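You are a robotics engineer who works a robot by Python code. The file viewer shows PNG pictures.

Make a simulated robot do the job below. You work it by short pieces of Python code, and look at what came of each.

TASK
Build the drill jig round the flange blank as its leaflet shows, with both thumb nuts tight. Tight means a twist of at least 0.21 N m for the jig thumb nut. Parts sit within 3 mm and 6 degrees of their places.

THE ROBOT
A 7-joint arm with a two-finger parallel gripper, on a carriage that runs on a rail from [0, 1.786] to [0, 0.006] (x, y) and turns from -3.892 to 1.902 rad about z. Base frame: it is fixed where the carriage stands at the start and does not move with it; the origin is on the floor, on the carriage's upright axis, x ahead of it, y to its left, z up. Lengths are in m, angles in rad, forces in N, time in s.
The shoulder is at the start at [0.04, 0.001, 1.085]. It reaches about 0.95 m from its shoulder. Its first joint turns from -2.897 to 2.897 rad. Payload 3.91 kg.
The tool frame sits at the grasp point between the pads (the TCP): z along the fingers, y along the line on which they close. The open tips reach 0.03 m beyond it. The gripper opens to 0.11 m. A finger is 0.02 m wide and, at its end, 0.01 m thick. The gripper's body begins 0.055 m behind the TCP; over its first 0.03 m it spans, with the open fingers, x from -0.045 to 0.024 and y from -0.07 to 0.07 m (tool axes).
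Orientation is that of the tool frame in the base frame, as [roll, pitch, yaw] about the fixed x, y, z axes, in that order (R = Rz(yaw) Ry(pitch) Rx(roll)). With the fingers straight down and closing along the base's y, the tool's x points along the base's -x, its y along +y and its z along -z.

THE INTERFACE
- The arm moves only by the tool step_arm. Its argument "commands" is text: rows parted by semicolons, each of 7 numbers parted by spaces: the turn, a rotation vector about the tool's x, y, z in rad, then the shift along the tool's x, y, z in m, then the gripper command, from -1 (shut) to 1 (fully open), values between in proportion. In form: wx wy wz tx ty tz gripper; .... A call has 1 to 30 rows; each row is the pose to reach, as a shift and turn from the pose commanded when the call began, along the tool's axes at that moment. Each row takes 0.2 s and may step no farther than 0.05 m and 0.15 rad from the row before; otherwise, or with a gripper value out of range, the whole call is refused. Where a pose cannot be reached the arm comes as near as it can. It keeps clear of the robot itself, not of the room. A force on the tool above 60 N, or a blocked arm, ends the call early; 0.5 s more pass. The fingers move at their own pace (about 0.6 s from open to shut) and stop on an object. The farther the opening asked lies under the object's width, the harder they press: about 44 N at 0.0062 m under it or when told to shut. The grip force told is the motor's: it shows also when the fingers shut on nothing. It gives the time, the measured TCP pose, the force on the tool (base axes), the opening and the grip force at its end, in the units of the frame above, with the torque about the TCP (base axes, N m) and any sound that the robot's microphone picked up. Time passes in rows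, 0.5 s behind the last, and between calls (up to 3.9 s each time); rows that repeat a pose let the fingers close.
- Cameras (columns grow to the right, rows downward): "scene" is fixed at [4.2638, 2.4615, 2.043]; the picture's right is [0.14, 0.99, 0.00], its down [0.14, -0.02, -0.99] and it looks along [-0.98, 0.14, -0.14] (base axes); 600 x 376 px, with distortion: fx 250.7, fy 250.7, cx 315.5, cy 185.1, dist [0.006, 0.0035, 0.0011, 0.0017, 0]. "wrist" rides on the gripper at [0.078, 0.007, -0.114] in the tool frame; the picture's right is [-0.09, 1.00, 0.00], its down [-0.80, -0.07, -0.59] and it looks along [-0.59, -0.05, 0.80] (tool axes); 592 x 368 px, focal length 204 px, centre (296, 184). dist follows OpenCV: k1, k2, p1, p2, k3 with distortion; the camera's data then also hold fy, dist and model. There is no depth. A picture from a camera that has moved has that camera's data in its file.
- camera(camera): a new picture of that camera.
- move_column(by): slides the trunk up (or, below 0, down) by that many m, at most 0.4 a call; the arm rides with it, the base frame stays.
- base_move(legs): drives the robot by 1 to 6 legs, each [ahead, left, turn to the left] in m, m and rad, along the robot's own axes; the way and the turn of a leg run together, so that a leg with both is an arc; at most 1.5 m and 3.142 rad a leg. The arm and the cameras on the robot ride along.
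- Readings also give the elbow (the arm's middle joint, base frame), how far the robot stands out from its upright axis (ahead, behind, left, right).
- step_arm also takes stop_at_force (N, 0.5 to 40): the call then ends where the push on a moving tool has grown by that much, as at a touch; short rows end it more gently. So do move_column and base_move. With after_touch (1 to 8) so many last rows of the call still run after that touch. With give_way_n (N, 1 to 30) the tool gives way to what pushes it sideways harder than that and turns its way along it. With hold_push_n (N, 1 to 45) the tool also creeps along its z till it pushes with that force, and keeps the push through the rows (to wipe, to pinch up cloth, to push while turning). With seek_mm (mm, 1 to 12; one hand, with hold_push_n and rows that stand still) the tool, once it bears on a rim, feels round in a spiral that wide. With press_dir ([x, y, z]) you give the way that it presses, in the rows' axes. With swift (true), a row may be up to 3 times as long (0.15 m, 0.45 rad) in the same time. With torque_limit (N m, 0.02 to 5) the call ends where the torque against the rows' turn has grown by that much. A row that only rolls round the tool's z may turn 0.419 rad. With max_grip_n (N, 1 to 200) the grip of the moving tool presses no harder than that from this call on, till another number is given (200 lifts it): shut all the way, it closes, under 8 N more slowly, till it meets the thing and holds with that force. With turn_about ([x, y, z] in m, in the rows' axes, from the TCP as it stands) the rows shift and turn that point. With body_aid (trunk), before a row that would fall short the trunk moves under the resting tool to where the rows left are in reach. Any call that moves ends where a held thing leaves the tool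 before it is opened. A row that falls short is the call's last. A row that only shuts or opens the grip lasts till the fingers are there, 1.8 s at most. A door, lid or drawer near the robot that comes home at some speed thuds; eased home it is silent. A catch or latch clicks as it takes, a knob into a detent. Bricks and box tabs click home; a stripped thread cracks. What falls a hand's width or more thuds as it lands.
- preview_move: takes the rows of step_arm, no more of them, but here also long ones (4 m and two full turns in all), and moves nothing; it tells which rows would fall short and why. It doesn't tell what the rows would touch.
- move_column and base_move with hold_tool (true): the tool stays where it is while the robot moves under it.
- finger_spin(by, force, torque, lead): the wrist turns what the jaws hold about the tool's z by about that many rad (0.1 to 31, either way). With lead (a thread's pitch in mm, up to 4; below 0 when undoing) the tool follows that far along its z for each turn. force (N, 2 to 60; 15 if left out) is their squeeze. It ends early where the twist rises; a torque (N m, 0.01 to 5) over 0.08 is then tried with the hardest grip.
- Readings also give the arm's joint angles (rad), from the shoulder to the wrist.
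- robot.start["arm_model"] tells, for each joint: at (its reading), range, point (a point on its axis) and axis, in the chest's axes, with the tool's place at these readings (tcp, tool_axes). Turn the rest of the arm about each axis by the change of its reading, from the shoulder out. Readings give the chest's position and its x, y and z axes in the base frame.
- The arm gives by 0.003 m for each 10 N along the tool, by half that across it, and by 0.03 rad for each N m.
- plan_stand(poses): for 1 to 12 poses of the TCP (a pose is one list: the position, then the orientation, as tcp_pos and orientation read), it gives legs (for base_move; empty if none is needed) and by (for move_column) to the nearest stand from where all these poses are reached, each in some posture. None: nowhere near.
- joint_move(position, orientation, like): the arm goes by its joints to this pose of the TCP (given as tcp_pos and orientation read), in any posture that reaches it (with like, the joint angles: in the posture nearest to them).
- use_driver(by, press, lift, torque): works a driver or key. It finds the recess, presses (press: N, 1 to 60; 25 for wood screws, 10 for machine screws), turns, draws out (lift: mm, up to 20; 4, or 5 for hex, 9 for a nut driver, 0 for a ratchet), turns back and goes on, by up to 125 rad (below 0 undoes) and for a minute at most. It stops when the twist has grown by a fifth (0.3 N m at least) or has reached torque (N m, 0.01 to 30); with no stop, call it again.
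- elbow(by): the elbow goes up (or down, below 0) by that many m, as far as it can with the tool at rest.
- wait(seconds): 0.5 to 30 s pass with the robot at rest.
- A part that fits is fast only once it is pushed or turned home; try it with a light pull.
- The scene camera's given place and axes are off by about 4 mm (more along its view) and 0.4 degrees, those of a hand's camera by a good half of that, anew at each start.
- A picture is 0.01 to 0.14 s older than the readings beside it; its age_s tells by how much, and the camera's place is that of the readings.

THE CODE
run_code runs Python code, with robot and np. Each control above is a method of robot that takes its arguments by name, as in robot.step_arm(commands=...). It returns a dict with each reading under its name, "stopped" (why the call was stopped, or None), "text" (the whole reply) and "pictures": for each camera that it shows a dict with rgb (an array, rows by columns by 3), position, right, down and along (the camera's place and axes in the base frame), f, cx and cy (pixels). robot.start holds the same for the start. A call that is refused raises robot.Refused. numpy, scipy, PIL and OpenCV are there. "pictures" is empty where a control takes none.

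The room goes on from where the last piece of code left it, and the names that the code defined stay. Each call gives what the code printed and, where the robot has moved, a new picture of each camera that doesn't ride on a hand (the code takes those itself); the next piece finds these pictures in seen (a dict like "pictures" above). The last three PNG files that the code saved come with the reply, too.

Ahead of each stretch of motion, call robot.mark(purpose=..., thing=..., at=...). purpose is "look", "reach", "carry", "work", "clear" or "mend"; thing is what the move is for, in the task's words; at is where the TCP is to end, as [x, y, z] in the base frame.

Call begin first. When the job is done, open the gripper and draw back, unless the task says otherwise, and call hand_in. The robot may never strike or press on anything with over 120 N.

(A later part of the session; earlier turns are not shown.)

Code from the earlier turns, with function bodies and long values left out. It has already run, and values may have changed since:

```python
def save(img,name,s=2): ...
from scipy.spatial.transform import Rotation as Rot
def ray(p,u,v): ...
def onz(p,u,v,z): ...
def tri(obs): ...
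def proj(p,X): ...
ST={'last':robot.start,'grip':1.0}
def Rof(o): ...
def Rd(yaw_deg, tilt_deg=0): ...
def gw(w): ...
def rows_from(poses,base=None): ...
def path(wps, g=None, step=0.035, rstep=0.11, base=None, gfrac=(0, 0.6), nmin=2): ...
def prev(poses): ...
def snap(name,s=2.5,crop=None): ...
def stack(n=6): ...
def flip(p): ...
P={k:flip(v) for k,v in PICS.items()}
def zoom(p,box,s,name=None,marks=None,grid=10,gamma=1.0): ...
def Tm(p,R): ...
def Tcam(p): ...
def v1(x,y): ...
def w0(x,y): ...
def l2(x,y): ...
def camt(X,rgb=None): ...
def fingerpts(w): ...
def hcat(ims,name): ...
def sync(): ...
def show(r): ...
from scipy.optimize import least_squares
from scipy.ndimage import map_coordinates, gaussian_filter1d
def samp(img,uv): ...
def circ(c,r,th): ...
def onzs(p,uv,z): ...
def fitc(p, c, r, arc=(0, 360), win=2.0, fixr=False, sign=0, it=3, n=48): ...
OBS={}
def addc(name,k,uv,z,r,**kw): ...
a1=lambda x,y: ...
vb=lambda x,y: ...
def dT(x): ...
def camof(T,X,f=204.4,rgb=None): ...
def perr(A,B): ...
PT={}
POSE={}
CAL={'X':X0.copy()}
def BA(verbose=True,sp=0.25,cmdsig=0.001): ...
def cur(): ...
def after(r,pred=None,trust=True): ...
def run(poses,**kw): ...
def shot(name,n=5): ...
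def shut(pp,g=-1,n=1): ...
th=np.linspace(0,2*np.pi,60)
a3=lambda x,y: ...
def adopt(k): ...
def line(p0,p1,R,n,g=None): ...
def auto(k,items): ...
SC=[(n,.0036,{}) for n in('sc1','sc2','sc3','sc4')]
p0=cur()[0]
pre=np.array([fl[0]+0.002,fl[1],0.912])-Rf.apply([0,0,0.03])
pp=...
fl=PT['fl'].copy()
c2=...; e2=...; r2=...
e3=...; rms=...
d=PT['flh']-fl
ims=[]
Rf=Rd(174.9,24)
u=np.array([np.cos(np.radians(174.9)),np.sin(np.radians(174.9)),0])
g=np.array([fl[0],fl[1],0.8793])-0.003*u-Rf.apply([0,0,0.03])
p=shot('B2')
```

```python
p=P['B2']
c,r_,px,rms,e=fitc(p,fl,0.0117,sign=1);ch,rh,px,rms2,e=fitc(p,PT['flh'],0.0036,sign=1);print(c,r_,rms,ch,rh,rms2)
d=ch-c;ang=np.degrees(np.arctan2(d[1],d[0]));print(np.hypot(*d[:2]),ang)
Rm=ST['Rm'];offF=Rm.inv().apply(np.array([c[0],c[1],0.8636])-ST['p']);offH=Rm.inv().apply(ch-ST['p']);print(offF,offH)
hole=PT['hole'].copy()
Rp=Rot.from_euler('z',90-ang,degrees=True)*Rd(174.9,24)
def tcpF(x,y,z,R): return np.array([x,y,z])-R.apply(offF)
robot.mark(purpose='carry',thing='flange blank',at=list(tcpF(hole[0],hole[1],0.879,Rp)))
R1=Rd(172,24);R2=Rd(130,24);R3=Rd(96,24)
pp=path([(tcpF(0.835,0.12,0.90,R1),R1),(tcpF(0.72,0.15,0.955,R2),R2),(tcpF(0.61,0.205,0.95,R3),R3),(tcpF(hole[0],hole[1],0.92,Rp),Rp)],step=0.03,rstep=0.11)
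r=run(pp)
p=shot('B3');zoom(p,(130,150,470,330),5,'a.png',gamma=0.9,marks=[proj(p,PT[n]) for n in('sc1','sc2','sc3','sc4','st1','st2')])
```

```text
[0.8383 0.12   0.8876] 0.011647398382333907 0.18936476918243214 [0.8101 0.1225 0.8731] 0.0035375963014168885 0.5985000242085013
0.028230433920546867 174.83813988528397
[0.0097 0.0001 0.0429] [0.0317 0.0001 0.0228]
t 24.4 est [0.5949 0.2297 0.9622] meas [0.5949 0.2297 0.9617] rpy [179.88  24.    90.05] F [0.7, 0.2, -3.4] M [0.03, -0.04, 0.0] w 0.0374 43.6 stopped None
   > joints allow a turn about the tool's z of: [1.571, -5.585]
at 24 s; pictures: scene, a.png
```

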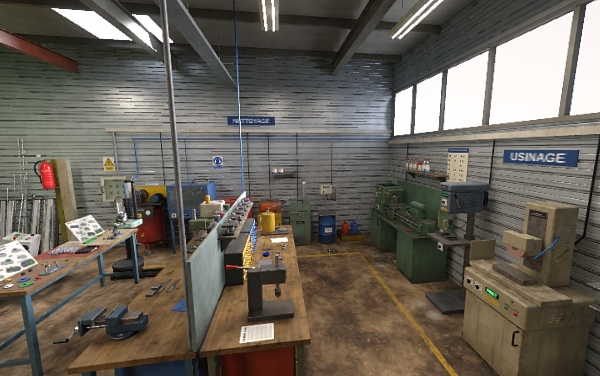

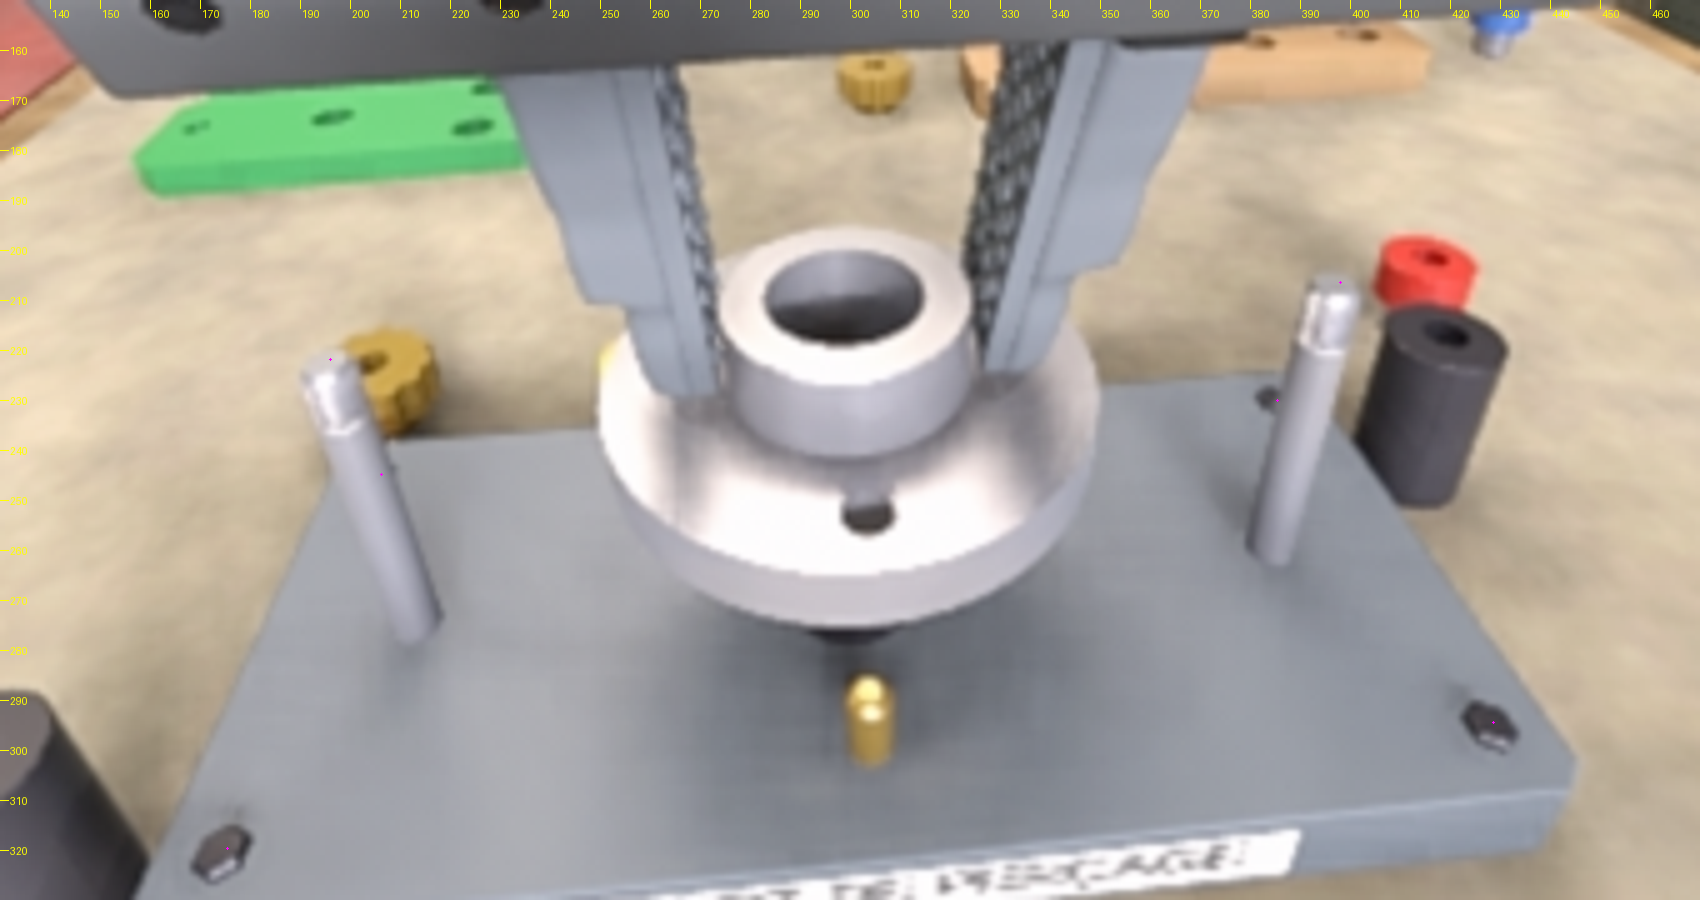

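```python
auto('B3',[('sp2',.004,{}),('red',.0036,dict(win=1.5)),('gR',.007,dict(win=1.5)),('gB',.007,dict(win=1.5)),('sc3',.0036,{}),('sc4',.0036,{}),('nut2',.0036,dict(win=1.2))])
p=P['B3']
e1=addc('st1','B3',proj(p,PT['st1'])+[-.5,.3],PT['st1'][2],.0031,sign=0,arc=(200,360),win=1.2,fixr=True);e2=addc('st2','B3',proj(p,PT['st2'])+[-1,.5],PT['st2'][2],.0031,sign=0,arc=(170,350),win=1.2,fixr=True)
BA(False);print(POSE['B3'][:3,3],ST['p'])
for n in('hole','st1','st2','nut2','sp2','red','gR'):print(n,PT[n])
T=POSE['B3'];Rm=Rot.from_matrix(T[:3,:3])
cb=T[:3,3]+Rm.apply(offF);chh=T[:3,3]+Rm.apply(offH);print('flange bottom',cb,'index hole',chh)
c,r_,px,rms,e=fitc(p,cb+[0,0,0.024],0.0117,sign=1);print(c,r_,rms)
hole=PT['hole'].copy()
c=np.array([hole[0],hole[1]+0.0286,hole[2]])
hcat([zoom(p,(280,262,325,310),14,marks=[proj(p,circ(c,.003,th)),proj(p,circ(c+[0,0,.010],.003,th)),proj(p,circ(hole,.0118,th))]),zoom(p,(185,212,215,245),14,marks=[e1]),zoom(p,(382,198,412,230),14,marks=[e2])],'a.png')
```

```text
sp2 B3 [0.4742 0.1922 0.9008] 8.0 px [419.13 216.73] from [420.  216.6] 0.13
red B3 [0.4472 0.1483 0.8866] 7.2 px [415.9  201.51] from [416.7 201.4] 0.29
gR B3 [0.7616 0.0013 0.8752] 13.1 px [196.66 173.45] from [197.4 173.4] 0.21
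gB B3 [0.7084 0.0172 0.8752] 12.7 px [224.7  175.46] from [225.4 175.4] 0.21
sc3 B3 [0.6897 0.2569 0.8792] 7.8 px [174.32 320.83] from [175.6 319.7] 0.4
sc4 B3 [0.5014 0.2568 0.8792] 7.7 px [428.   295.37] from [428.7 294.6] 0.38
nut2 B3 [ 0.5653 -0.0084  0.8774] 8.8 px [304.84 163.01] from [305.3 163.8] 0.17
st1 B3 [0.6714 0.2214 0.9379] 6.2 px [194.74 222.85] from [195.7 222.3] 0.2
st2 B3 [0.5196 0.2213 0.9379] 6.2 px [397.22 207.04] from [397.  207.1] 0.2
X [ 0.0739  0.0086 -0.1108] rot [ 0.0009  0.0007 -0.0018] pad [0.001  0.0097] rms 0.06909980442142505
bad {}
[0.5942 0.2294 0.9622] [0.5949 0.2297 0.9622]
hole [0.595  0.2211 0.8786]
st1 [0.671  0.2204 0.9375]
st2 [0.5187 0.2207 0.9375]
nut2 [ 0.5647 -0.003   0.8795]
sp2 [0.4734 0.1921 0.9006]
red [0.4464 0.1483 0.8864]
gR [0.7602 0.0013 0.875 ]
flange bottom [0.5944 0.2209 0.9191] index hole [0.5944 0.2491 0.9285]
[0.5944 0.2208 0.9431] 0.011804955417103318 0.1304460400838099
at 24 s; pictures: a.png
```

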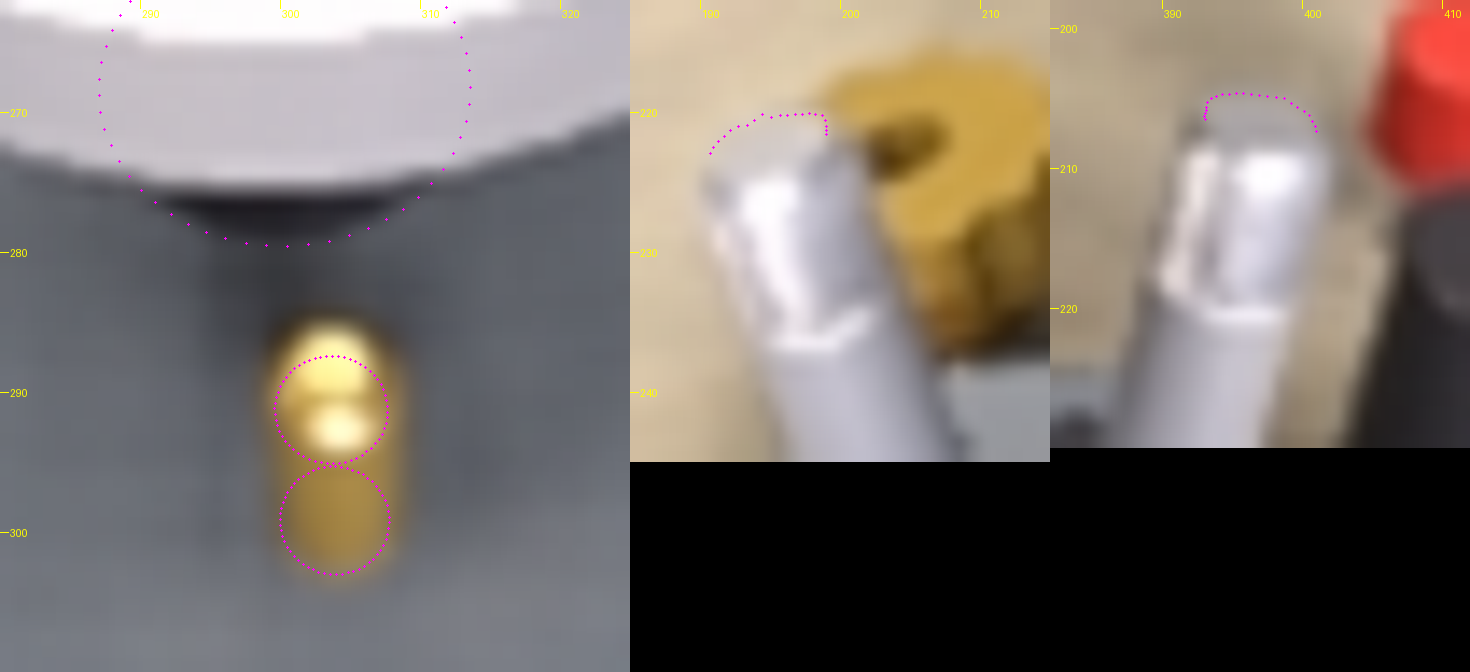

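```python
adopt('B3');p0,Rc=cur()
t1=p0+[0.0005,0.0001,-0.005];t2=t1.copy();t2[2]=p0[2]-(0.9191-0.8786)-0.004
print('seat z',t2[2]+0.004)
r=run([(t1,Rc,-1)]+line(t1,t2,Rc,8),stop_at_force=10)
p=shot('B4');zoom(p,(130,150,470,330),5,'a.png',gamma=0.9)
```

```text
seat z 0.9216942008249306
t 27.0 est [0.5955 0.2305 0.923 ] meas [0.5955 0.2305 0.923 ] rpy [179.82  24.02  90.09] F [0.0, 0.3, -3.0] M [-0.03, -0.05, -0.01] w 0.0374 44.0 stopped stopped in row 9: the force on the tool changed by as much as was asked; the commanded pose now lies on the row's line, as far along as the tool got
   > joints allow a turn about the tool's z of: [1.571, -5.585]
   > stopped in row 9: the force on the tool changed by as much as was asked; the commanded pose now lies on the row's line, as far along as the tool got
at 27 s; pictures: scene, a.png
```

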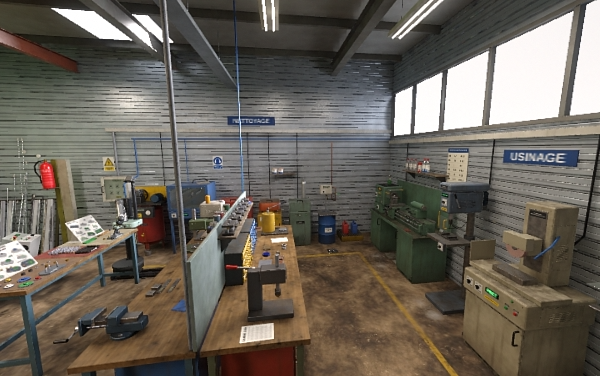

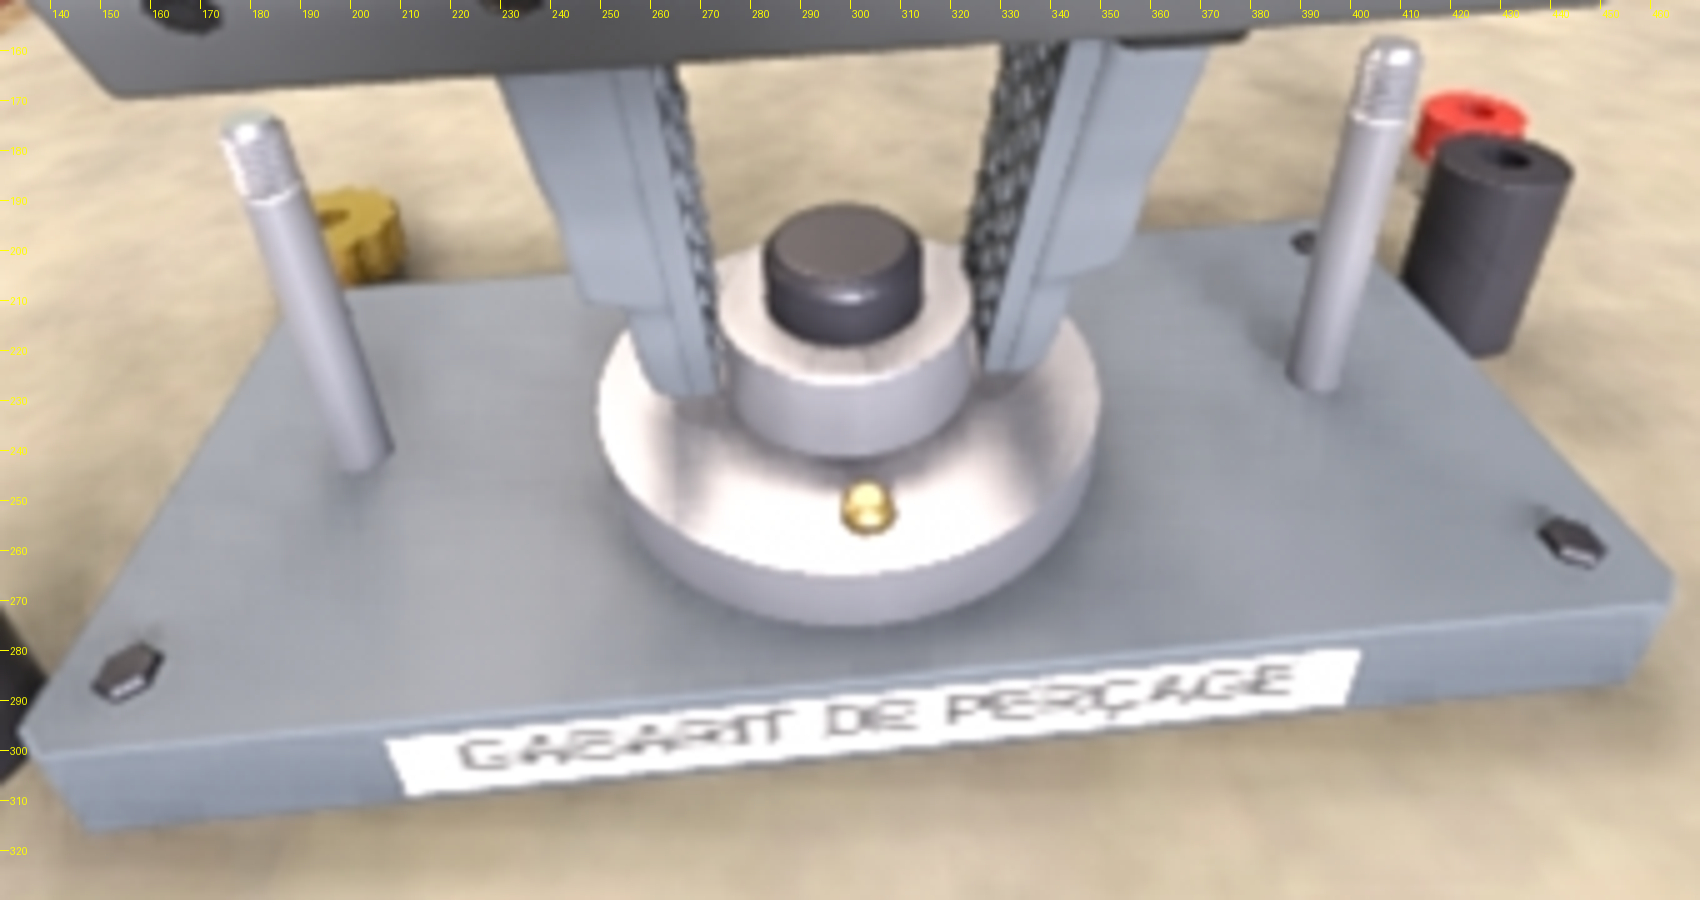

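```python
auto('B4',[('sp2',.004,{}),('red',.0036,dict(win=1.5)),('sc3',.0036,{}),('sc4',.0036,{})])
p0,Rc=cur();sp=PT['sp1'].copy()
robot.mark(purpose='clear',thing='flange blank',at=list(p0+[0,0,0.06]))
r=run([(p0,Rc,gw(0.05))])
robot.mark(purpose='reach',thing='spacer',at=[sp[0],sp[1],0.915])
pp=path([(p0+[0,0.003,0.04],Rd(90,22)),([0.635,0.255,0.985],Rd(90,12)),([0.70,0.258,0.98],Rd(90,3)),([sp[0],sp[1],0.95],Rd(90))],g=gw(0.042),step=0.03,gfrac=(0.4,0.8))
prev(pp+[(np.array([sp[0],sp[1],0.915]),Rd(90),0)])
r=run(pp)
p=shot('C1');zoom(p,(200,150,592,368),4,'a.png',gamma=0.8,marks=[proj(p,PT[n]) for n in('sc1','sc2','sc3','sc4','st1','st2','sp1')])
```

```text
sp2 B4 [0.4741 0.1917 0.9006] 7.9 px [430.67 181.54] from [431.6 181.7] 0.27
red B4 [0.4453 0.1451 0.8864] 12.5 px [424.97 170.95] from [425.8 172.2] 0.62
sc3 B4 [0.6901 0.2557 0.8788] 7.9 px [155.62 284.48] from [156.5 285.1] 0.52
sc4 B4 [0.5011 0.256  0.8788] 7.9 px [444.47 258.54] from [445.6 258.9] 0.49
t 27.6 est [0.5955 0.2304 0.923 ] meas [0.5956 0.2304 0.9231] rpy [179.8   24.01  90.09] F [-0.4, 0.2, -0.2] M [0.0, -0.01, -0.02] w 0.0504 0.0 stopped None
   > mean force: [0.04, -0.02, -1.21]
   > joints allow a turn about the tool's z of: [1.571, -5.585]
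9 every row is in reach
t 29.6 est [0.7183 0.2529 0.9501] meas [0.7183 0.2528 0.9502] rpy [-179.94    0.01   89.82] F [0.7, -0.1, -0.4] M [0.01, 0.02, 0.0] w 0.0426 0.1 stopped None
   > joints allow a turn about the tool's z of: [1.047, -5.236]
at 30 s; pictures: scene, a.png
```

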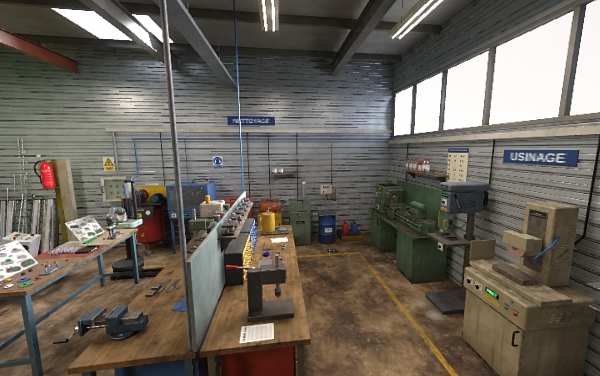

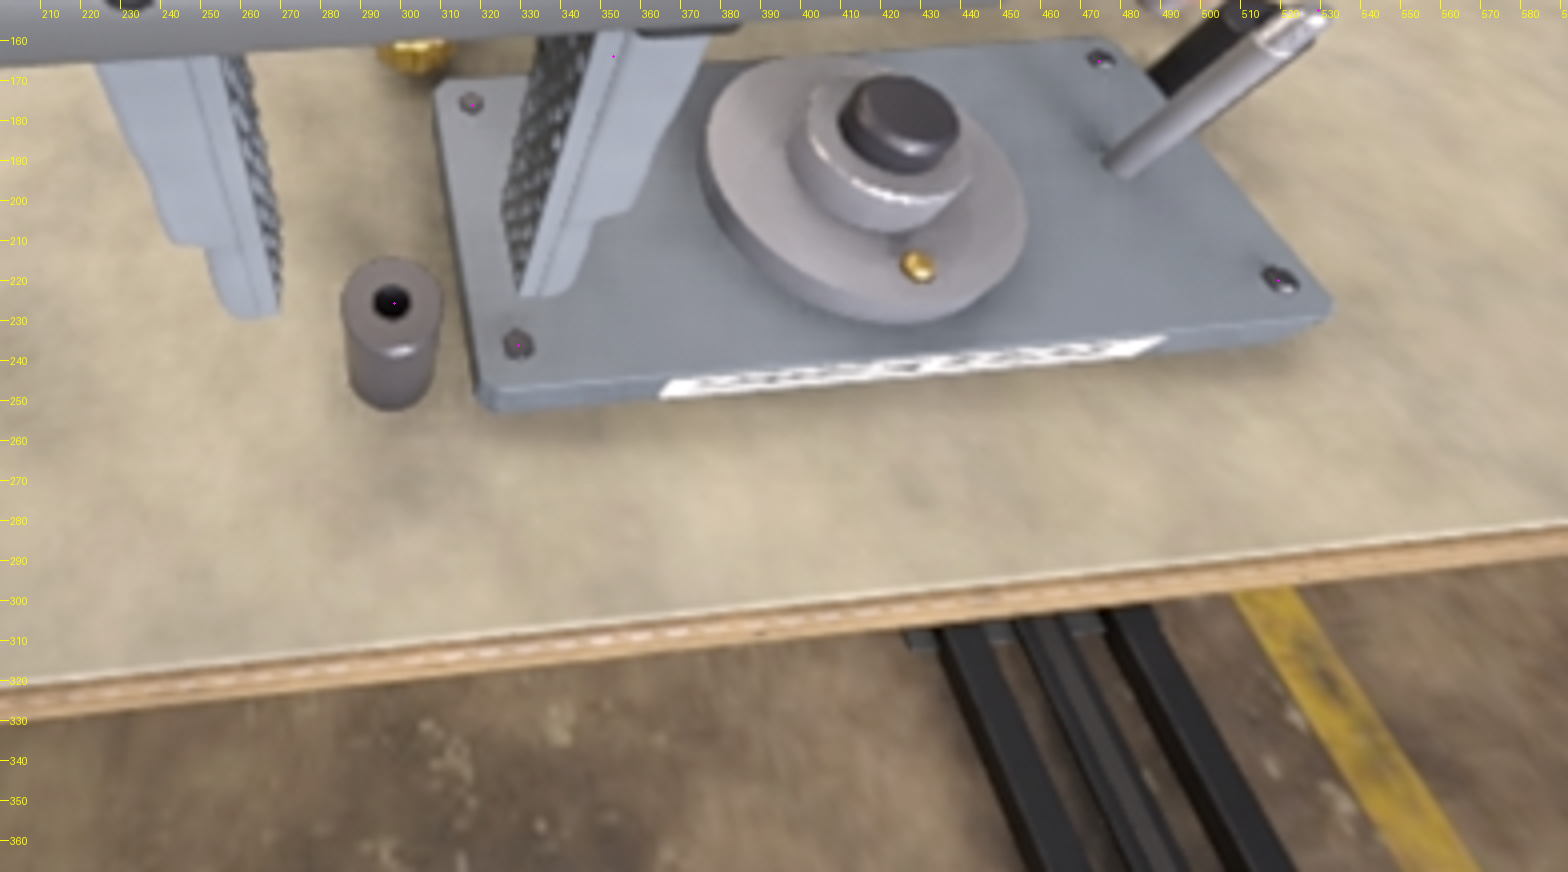

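```python
OBS.pop(('red','B4'),None)
auto('C1',SC+[('sp1',.004,{})])
BA(False);print(POSE['C1'][:3,3],ST['p'],PT['sp1'])
def sil(p,c,r,zs,win=2.0):
    # silhouette rays of an upright cylinder: returns (origin xy, direction xy, side)
    out=[]
    d=np.array(c[:2])-p['position'][:2];d/=np.linalg.norm(d);n=np.array([-d[1],d[0]])
    for z in zs:
        for sd in(-1,1):
            X=np.r_[np.array(c[:2])+sd*r*n,z];uv=proj(p,X);t=proj(p,X+[0,0,1e-3])-uv;nr=np.array([t[1],-t[0]]);nr/=np.linalg.norm(nr)
            s=np.arange(-win,win,0.1);v=samp(p['rgb'],uv+nr*s[:,None]);gm=np.linalg.norm(np.gradient(gaussian_filter1d(v,2,axis=0,mode='nearest'),axis=0),axis=1)
            i=gm.argmax()
            if 0<i<len(s)-1 and gm[i]>0.8:
                o,dd=ray(p,*(uv+nr*s[i]));out.append((o[:2],dd[:2]/np.linalg.norm(dd[:2]),sd))
    return out
def fitcyl(c,r,views):
    obs=[(k,)+o for k,zs in views for o in sil(P[k],c,r,zs)]
    f=lambda x:np.array([((o-x[:2])@np.array([-d[1],d[0]])-sd*x[2])*1000 for k,o,d,sd in obs])
    so=least_squares(f,[c[0],c[1],r],loss='cauchy',f_scale=0.2,x_scale=1e-3)
    print('cyl',so.x,{k:round(float(np.median([e for e,o in zip(so.fun,obs) if o[0]==k and o[3]==1] or [0])+np.median([e for e,o in zip(so.fun,obs) if o[0]==k and o[3]==-1] or [0]))/2,2) for k,_ in views});return so.x
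zs=np.linspace(0.886,0.922,14)
s1=fitcyl(PT['st1'],.004,[(k,zs) for k in('A3','A4','B3','B4','V1','W0')])
s2=fitcyl(PT['st2'],.004,[(k,zs) for k in('A3','A4','B3','B4','V1','C1')])
print(PT['st1'],PT['st2'],PT['hole'],np.mean([PT[n] for n in('sc1','sc2','sc3','sc4')],0))
adopt('C1');sp=PT['sp1'].copy()
r=run(shut(path([([sp[0],sp[1],0.914],Rd(90))],step=0.018)))
p=shot('C2');zoom(p,(240,160,360,260),9,'a.png',gamma=0.7,marks=[proj(p,circ(sp,.004,th))])
```

```text
sc1 C1 [0.6891 0.1836 0.8788] 7.6 px [317.88 175.83] from [318.1 176.3] 0.22
sc2 C1 [0.4997 0.1831 0.8788] 6.9 px [475.03 164.47] from [474.9 165.4] 0.73
sc3 C1 [0.6893 0.256  0.8788] 7.3 px [329.6  236.24] from [329.5 236.4] 0.27
sc4 C1 [0.5    0.2566 0.8788] 8.2 px [520.32 220.42] from [519.5 220.1] 0.29
sp1 C1 [0.7188 0.2527 0.9006] 7.9 px [297.96 225.56] from [298.6 225.9] 0.07
X [ 0.0738  0.0086 -0.1108] rot [ 0.001   0.0009 -0.0017] pad [0.0009 0.0097] rms 0.08778756667970786
bad {}
[0.7181 0.2529 0.9496] [0.7183 0.2529 0.9501] [0.7185 0.253  0.9006]
cyl [0.6709 0.2207 0.0039] {'A3': 0.01, 'A4': 0.04, 'B3': -0.38, 'B4': -0.07, 'V1': 0.04, 'W0': -0.42}
cyl [0.5189 0.2206 0.0039] {'A3': -0.08, 'A4': -0.1, 'B3': 0.04, 'B4': 0.04, 'V1': -0.77, 'C1': 0.36}
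[0.6711 0.2204 0.9376] [0.5188 0.2207 0.9376] [0.5952 0.221  0.8787] [0.595  0.2203 0.879 ]
t 31.0 est [0.7185 0.2532 0.914 ] meas [0.7184 0.2536 0.9141] rpy [-179.98    0.07   89.82] F [0.3, 0.2, -0.5] M [0.0, 0.0, -0.02] w 0.0209 43.8 stopped None
   > joints allow a turn about the tool's z of: [1.047, -5.236]
at 31 s; pictures: scene, a.png
```

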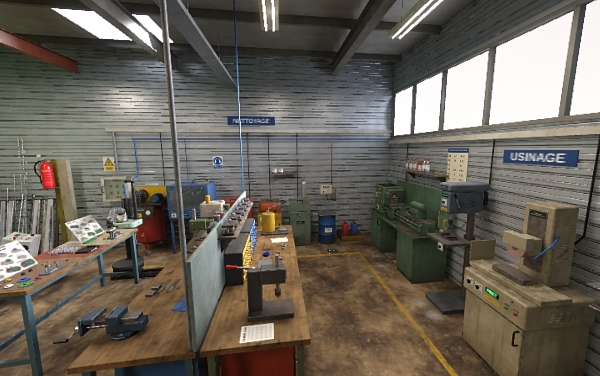

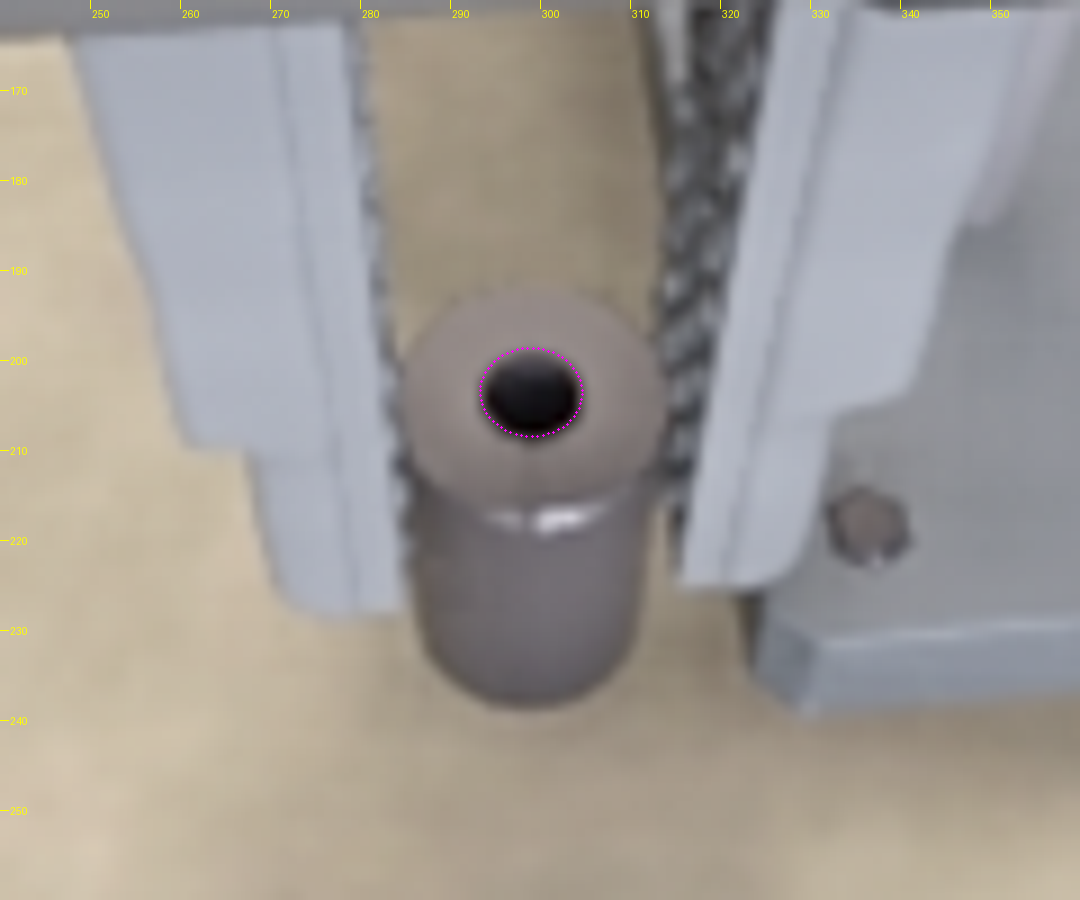

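```python
def inhand(p,dz,r0,**kw):
    t=p['T'][:3,3];c,r_,px,rms,e=fitc(p,t+[0,0,dz],r0,**kw);o=p['T'][:3,:3].T@(c-t);print('in hand',(o*1000).round(2),round(r_*2000,2),round(rms,2));return o
oT=inhand(P['C2'],0.9006-0.914,.004,sign=1);oB=inhand(P['C2'],0.863-0.914,.0107,sign=1,arc=(30,150),fixr=True)
S1=np.array([0.6709,0.2206]);S2=np.array([0.5189,0.2206])
robot.mark(purpose='carry',thing='spacer',at=[S1[0],S1[1],0.93])
r=run(path([([0.716,0.252,0.96],Rd(90)),([0.70,0.24,1.003],Rd(90)),([0.676,0.224,1.005],Rd(90)),([S1[0],S1[1],0.997],Rd(90))],step=0.025))
p=shot('C3');zoom(p,(220,150,530,320),5,'a.png',gamma=0.8,marks=[proj(p,PT[n]) for n in('sc1','sc2','sc3','sc4','st1','st2')])
```

```text
in hand [ 0.2   0.04 13.4 ] 7.93 0.11
in hand [ 0.44 -0.02 51.  ] 21.4 0.1
t 32.9 est [0.6709 0.2208 0.9972] meas [0.671  0.2211 0.9975] rpy [-179.97    0.1    89.8 ] F [-0.6, -0.5, -0.8] M [-0.03, -0.01, 0.03] w 0.0209 43.6 stopped None
   > joints allow a turn about the tool's z of: [1.222, -5.411]
at 33 s; pictures: scene, a.png
```

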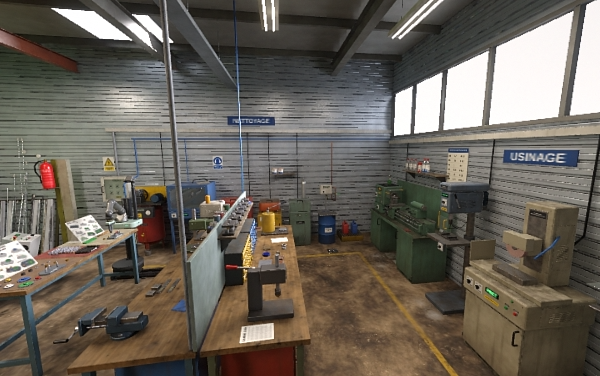

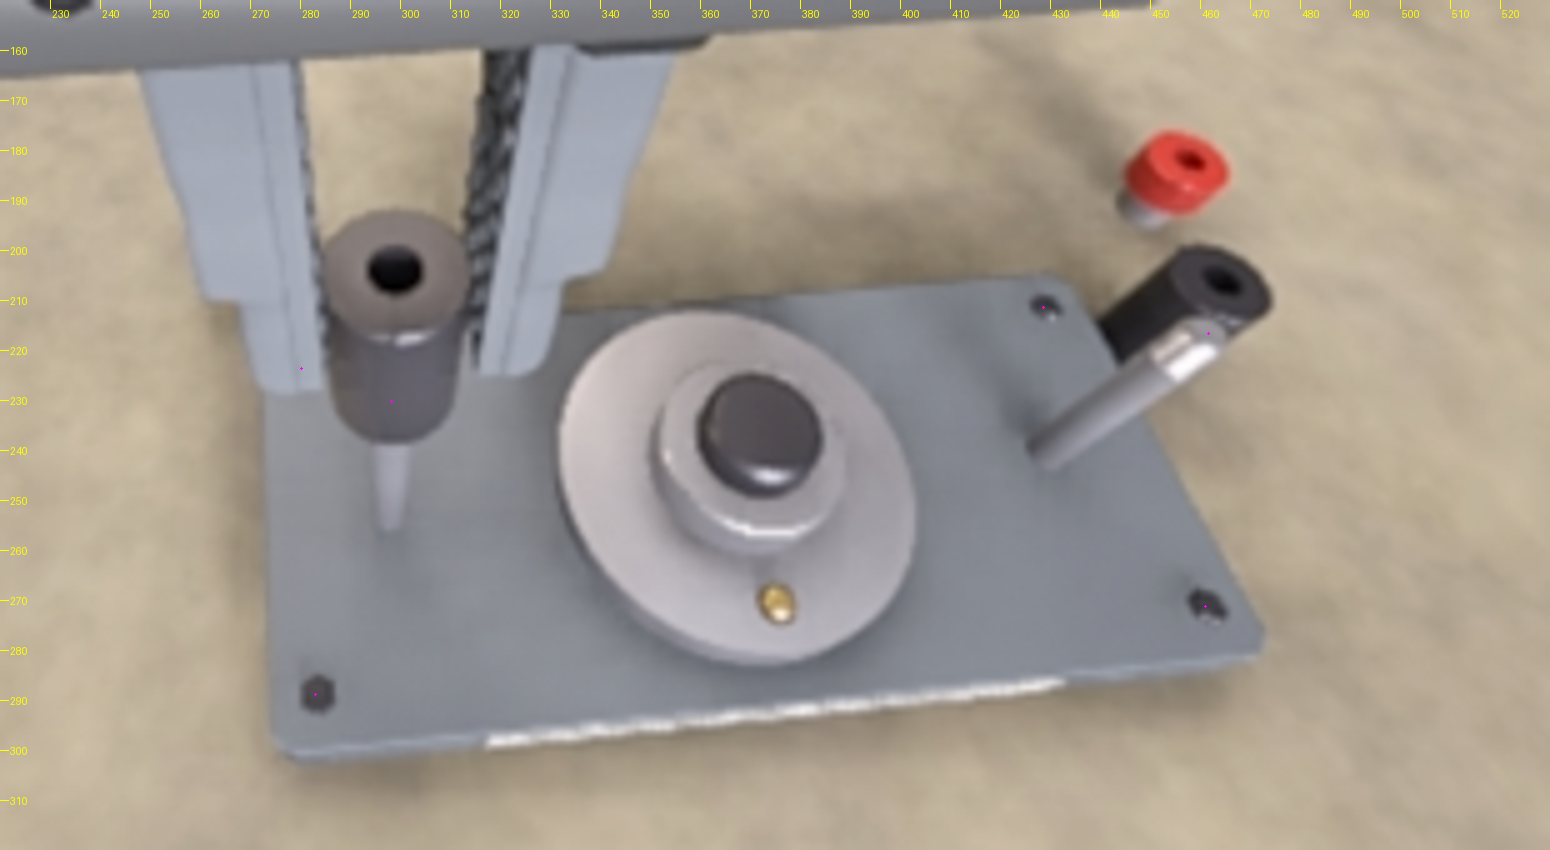

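```python
def loc(k,items,use=True):
    if items: auto(k,items)
    ob=[(PT[n],uv) for (n,j),uv in OBS.items() if j==k and n in PT]
    T0=P[k]['T']
    def mk(x): return Tm(T0[:3,3]+x[:3],Rot.from_rotvec(x[3:])*Rot.from_matrix(T0[:3,:3]))
    def res(x):
        c=camof(mk(x),CAL['X']);return np.concatenate([x[:3]/0.0007,x[3:]/0.001]+[(proj(c,X)-uv)/0.25 for X,uv in ob])
    so=least_squares(res,np.zeros(6),x_scale=1e-3,loss='soft_l1');T=mk(so.x)
    print('loc',k,(so.x*1000).round(2),T[:3,3],'res px',(so.fun[6:]*0.25).round(1))
    POSE[k]=T;P[k].update(camof(T,CAL['X'],rgb=P[k]['rgb']));P[k]['T']=T
    if use: adopt(k)
    return T
T=loc('C3',SC[1:]+[('sp2',.004,{}),('red',.0036,{})])
oT=inhand(P['C3'],0.9006-0.914,.004,sign=1)
o=(oT+oB)/2;o[2]=oB[2];b=T[:3,3]+T[:3,:3]@o;print('bottom',b)
def insert(dxy,ztot,force=8,extra=0.004,first=0.004,n=None,R=None):
    p0,Rc=cur();Rc=Rc if R is None else R;t1=p0+[dxy[0],dxy[1],-first];t2=t1.copy();t2[2]=p0[2]-ztot-extra;print('seat z',p0[2]-ztot)
    n=n or int(np.ceil((ztot+extra-first)/0.005))
    return run([(t1,Rc,ST['grip'])]+line(t1,t2,Rc,n),stop_at_force=force)
r=insert(S1-b[:2],b[2]-0.8787)
p=shot('C4');zoom(p,(220,150,530,320),5,'a.png',gamma=0.8)
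```

```text
sc2 C3 [0.5003 0.1843 0.879 ] 7.1 px [429.15 211.42] from [428.7 211.4] 0.47
sc3 C3 [0.6889 0.2562 0.879 ] 7.0 px [283.58 288.84] from [283.1 288.9] 0.14
sc4 C3 [0.5002 0.256  0.879 ] 6.5 px [461.48 270.91] from [461.2 271.3] 0.51
sp2 C3 [0.4731 0.1918 0.9006] 7.8 px [464.35 206.14] from [464.1 206.4] 0.1
red C3 [0.4458 0.1481 0.8865] 7.1 px [457.97 182.04] from [457.5 182.2] 0.12
loc C3 [ 0.44  0.09 -0.05  0.08 -0.22 -0.21] [0.6714 0.2209 0.9972] res px [-0.1 -0.1 -0.  -0.1  0.1  0.2  0.1  0.1 -0.1  0. ]
in hand [ 0.19  0.02 13.4 ] 7.93 0.1
bottom [0.6714 0.2211 0.9462]
seat z 0.929699972926328
t 34.6 est [0.6709 0.2199 0.9786] meas [0.6709 0.2199 0.9786] rpy [-180.      0.08   89.76] F [0.1, 0.4, -0.1] M [0.02, -0.02, 0.0] w 0.0209 44.4 stopped stopped in row 6: the force on the tool changed by as much as was asked; the commanded pose now lies on the row's line, as far along as the tool got
   > joints allow a turn about the tool's z of: [1.222, -5.411]
   > stopped in row 6: the force on the tool changed by as much as was asked; the commanded pose now lies on the row's line, as far along as the tool got
at 35 s; pictures: scene, a.png
```

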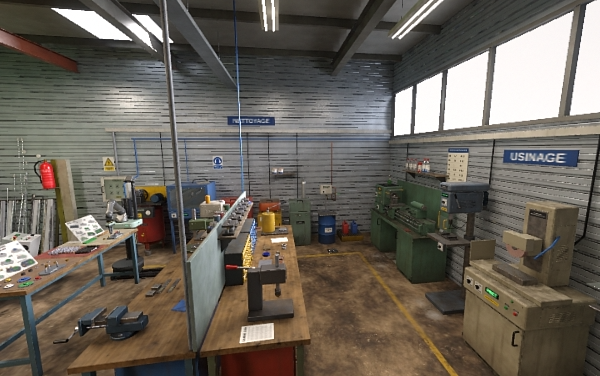

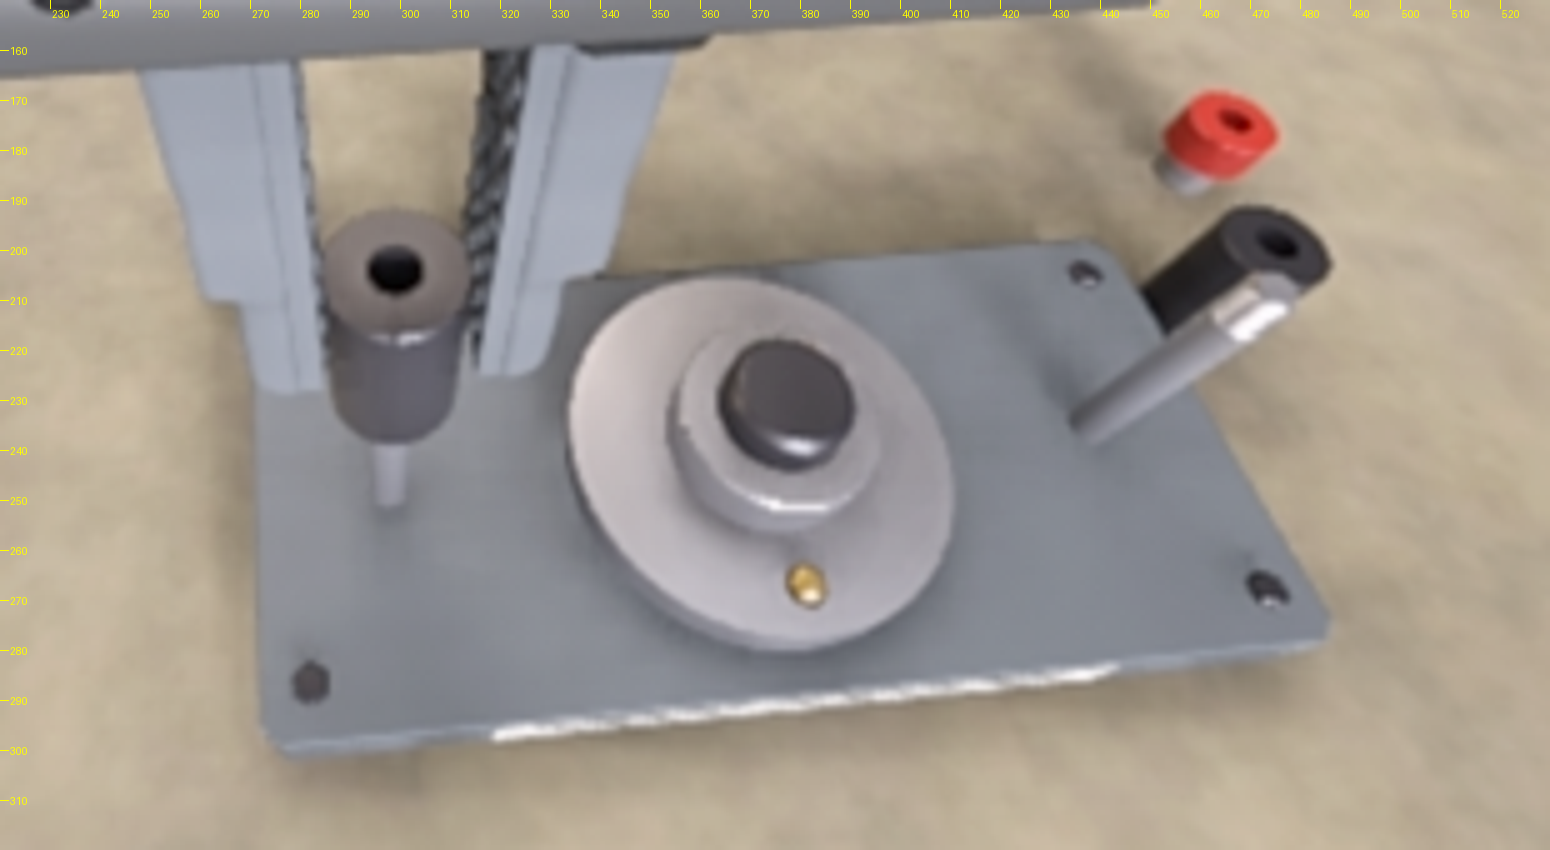

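```python
T=loc('C4',SC[1:]+[('sp2',.004,{}),('red',.0036,{})])
oT=inhand(P['C4'],0.9006-0.914,.004,sign=1);oB=inhand(P['C4'],0.863-0.914,.0107,sign=0,arc=[(20,60),(120,160)],fixr=True)
print('bottom',T[:3,3]+T[:3,:3]@np.r_[oT[:2],0.051], 'top',T[:3,3]+T[:3,:3]@oT)
for k,zs_ in (('C4',np.linspace(0.882,0.90,10)),('C3',np.linspace(0.884,0.915,10))):
    ob=sil(P[k],np.r_[S1,0],.0039,zs_)
    print(k,[round(float(((o-S1)@np.array([-d[1],d[0]]))*1000),2) for o,d,sd in ob])
zoom(P['C4'],(275,190,325,260),14,'a.png',gamma=0.8,marks=[proj(P['C4'],circ(np.r_[S1,0.8787],.0039,th))])
zoom(P['B4'],(165,165,205,215),20,'b.png',marks=[proj(P['B4'],circ(np.r_[S1,z],.0039,th)) for z in (0.9376,0.9276)])
```

```text
sc2 C4 [0.5014 0.1848 0.879 ] 7.2 px [437.05 204.78] from [437.2 204.4] 0.59
sc3 C4 [0.6893 0.2565 0.879 ] 7.1 px [282.28 286.63] from [282.2 286.3] 0.17
sc4 C4 [0.5014 0.2567 0.879 ] 7.1 px [473.49 267.76] from [474.  267.4] 0.55
sp2 C4 [0.4743 0.1925 0.9006] 7.8 px [475.42 198.67] from [475.8 198.3] 0.29
red C4 [0.447  0.1488 0.8865] 7.4 px [467.02 174.19] from [467.1 173.8] 0.1
loc C4 [ 0.01 -0.18  0.6   0.11  0.05  0.07] [0.6709 0.2197 0.9792] res px [-0.1 -0.  -0.1 -0.   0.2 -0.   0.1  0.  -0.1  0. ]
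in hand [ 0.2   0.02 13.4 ] 7.96 0.1
in hand [ 0.48  0.   51.  ] 21.4 0.09
bottom [0.6709 0.2199 0.9282] top [0.6709 0.2199 0.9658]
C4 [-2.76, 2.97, -2.77, 2.97, -2.68, 2.98, -2.59, 3.09, -2.6, 3.1, -2.61, 3.1, -2.52, 3.11, -2.53, 3.11, -2.64, 3.12, -2.75, 3.22]
C3 [-2.58, 2.91, -2.6, 2.92, -2.61, 3.04, -2.63, 3.37, -2.75, 3.48, -2.87, 3.18, -2.78, 3.18, -2.8, 3.29, -3.11, 3.4, -3.02, 3.31]
at 35 s; pictures: a.png, b.png
```

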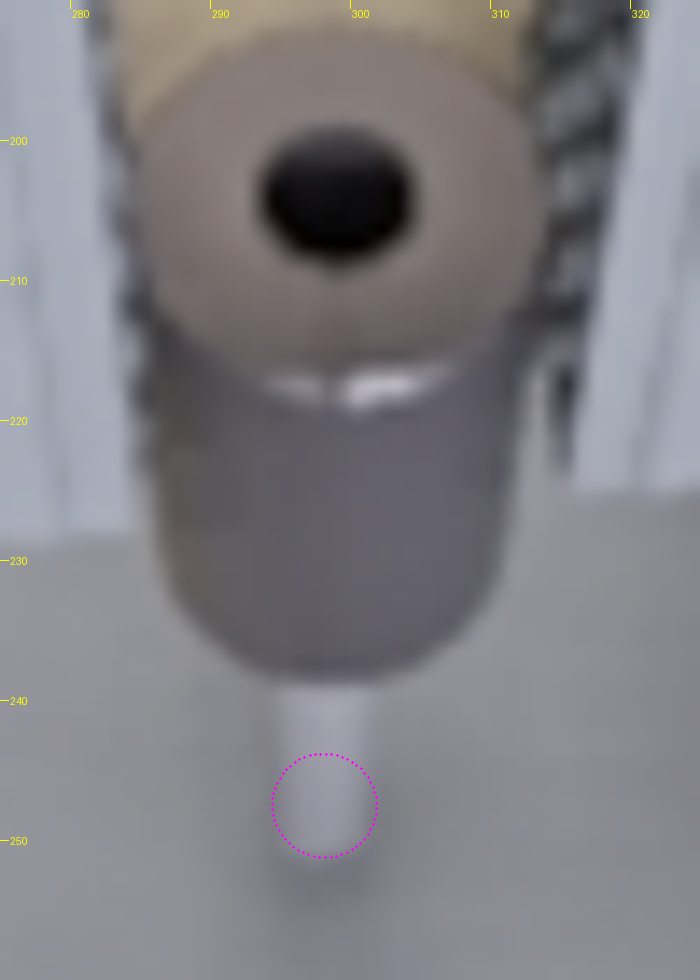

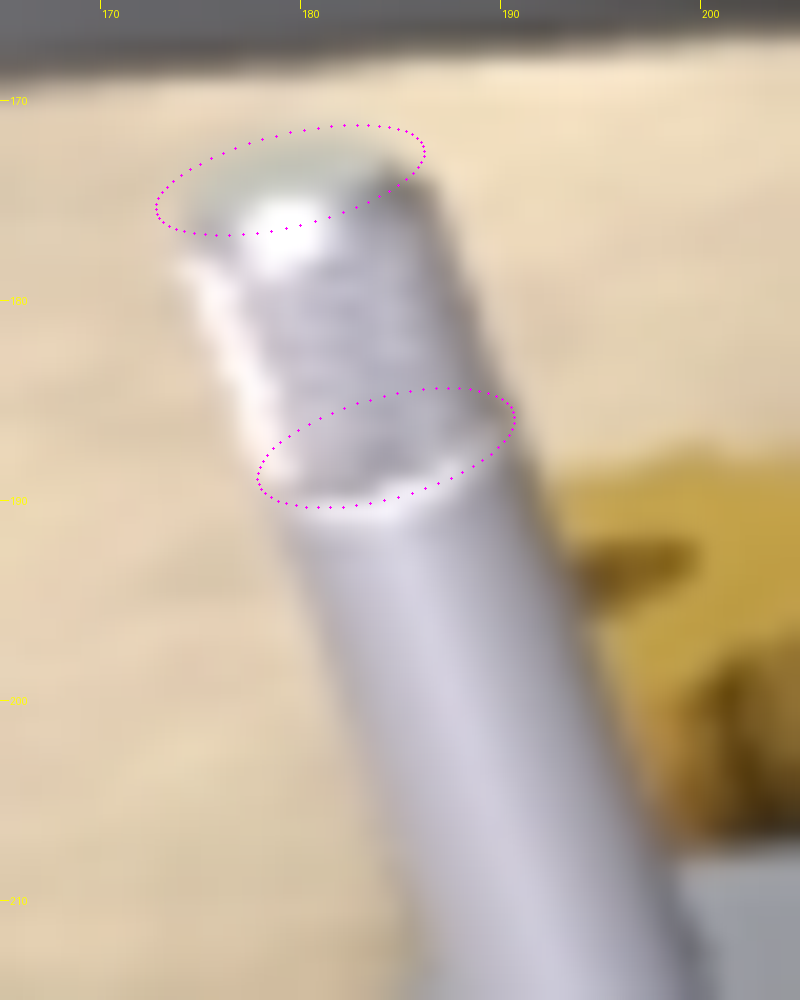

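```python
p0,Rc=cur()
r=insert([-0.0001,0.0007],p0[2]-0.9297,first=0.0)
```

```text
seat z 0.9297
t 35.9 est [0.6704 0.2208 0.9791] meas [0.6704 0.2208 0.9791] rpy [179.69   0.09  89.81] F [0.8, 0.0, -0.3] M [0.01, -0.05, 0.0] w 0.0209 44.4 stopped stopped in row 4: the force on the tool changed by as much as was asked; the commanded pose now lies on the row's line, as far along as the tool got
   > joints allow a turn about the tool's z of: [1.222, -5.411]
   > stopped in row 4: the force on the tool changed by as much as was asked; the commanded pose now lies on the row's line, as far along as the tool got
at 36 s; pictures: scene
```

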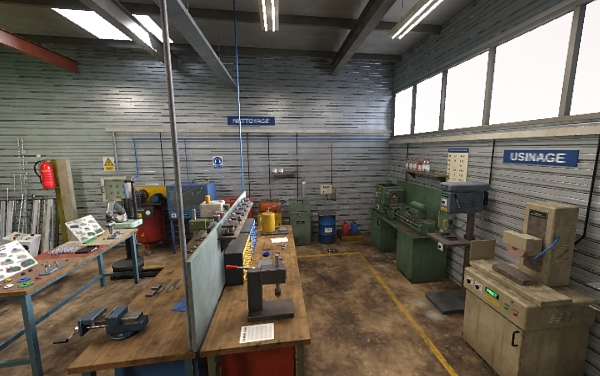

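```python
p=shot('C5')
T=loc('C5',SC[1:]+[('sp2',.004,{}),('red',.0036,{})])
oT=inhand(p,0.9006-0.914,.004,sign=1);oB=inhand(p,0.863-0.914,.0107,sign=0,arc=[(20,60),(120,160)],fixr=True)
print('bottom',T[:3,3]+T[:3,:3]@np.r_[oT[:2],0.051], 'top',T[:3,3]+T[:3,:3]@oT)
ob=sil(p,np.r_[S1,0],.0039,np.linspace(0.882,0.90,10));print([round(float(((o-S1)@np.array([-d[1],d[0]]))*1000),2) for o,d,sd in ob])
print(ST['last']['text'])
hcat([zoom(P[k],(275,190,325,260),12,gamma=0.8,marks=[proj(P[k],circ(np.r_[S1,0.8787],.0039,th))]) for k in('C4','C5')],'a.png')
```

```text
sc2 C5 [0.5013 0.1852 0.879 ] 7.5 px [437.22 204.33] from [437.1 203.6] 0.34
sc3 C5 [0.6893 0.2569 0.879 ] 7.2 px [282.27 286.21] from [282.2 285.3] 0.15
sc4 C5 [0.5009 0.2566 0.879 ] 6.7 px [473.86 266.67] from [473.9 266.4] 0.56
sp2 C5 [0.474  0.1926 0.9006] 7.7 px [475.73 197.88] from [475.8 197.4] 0.24
red C5 [0.4469 0.1488 0.8865] 7.4 px [467.19 173.36] from [467.3 173. ] 0.13
loc C5 [-0.02 -0.5   0.35 -0.07 -0.02 -0.52] [0.6704 0.2203 0.9794] res px [-0.1 -0.3 -0.  -0.2  0.1  0.3  0.   0.   0.   0.1]
in hand [ 0.2   0.03 13.4 ] 7.94 0.11
in hand [ 0.44 -0.02 51.  ] 21.4 0.09
bottom [0.6707 0.2205 0.9284] top [0.6705 0.2205 0.966 ]
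[-2.66, 2.97, -2.56, 2.97, -2.57, 3.08, -2.59, 2.99, -2.6, 2.89, -2.61, 2.9, -2.52, 3.11, -2.63, 2.92, -2.73, 2.83, -2.74, 3.03]
t: 35.9
tcp_pos: [0.6711, 0.2207, 0.9793]
orientation: [3.136, 0.002, 1.568]
ft_force: [0.8, 0.0, -0.3]
moment: [0.01, -0.05, 0.0]
width: 0.0209
finger_force: 44.4
joint angles: [-0.222, 0.908, 0.229, 1.082, -0.201, 1.168, 2.016]
elbow: [0.3526, 0.0776, 1.2908]
joints allow a turn about the tool's z of: [1.222, -5.411]
trunk travel left (down, up): [-0.53, 0.06]
robot x, y, heading: [0.0043, 0.0026, 0.002]
stands out: [0.726, 0.209, 1.994, 0.209]
chest position: [-0.0008, 0.0013, 1.0854]
chest axes: [[1.0, 0.0, -0.0001], [0.0, 1.0, 0.0], [0.0001, 0.0, 1.0]]
stopped in row 4: the force on the tool changed by as much as was asked; the commanded pose now lies on the row's line, as far along as the tool got
at 36 s; pictures: a.png
```

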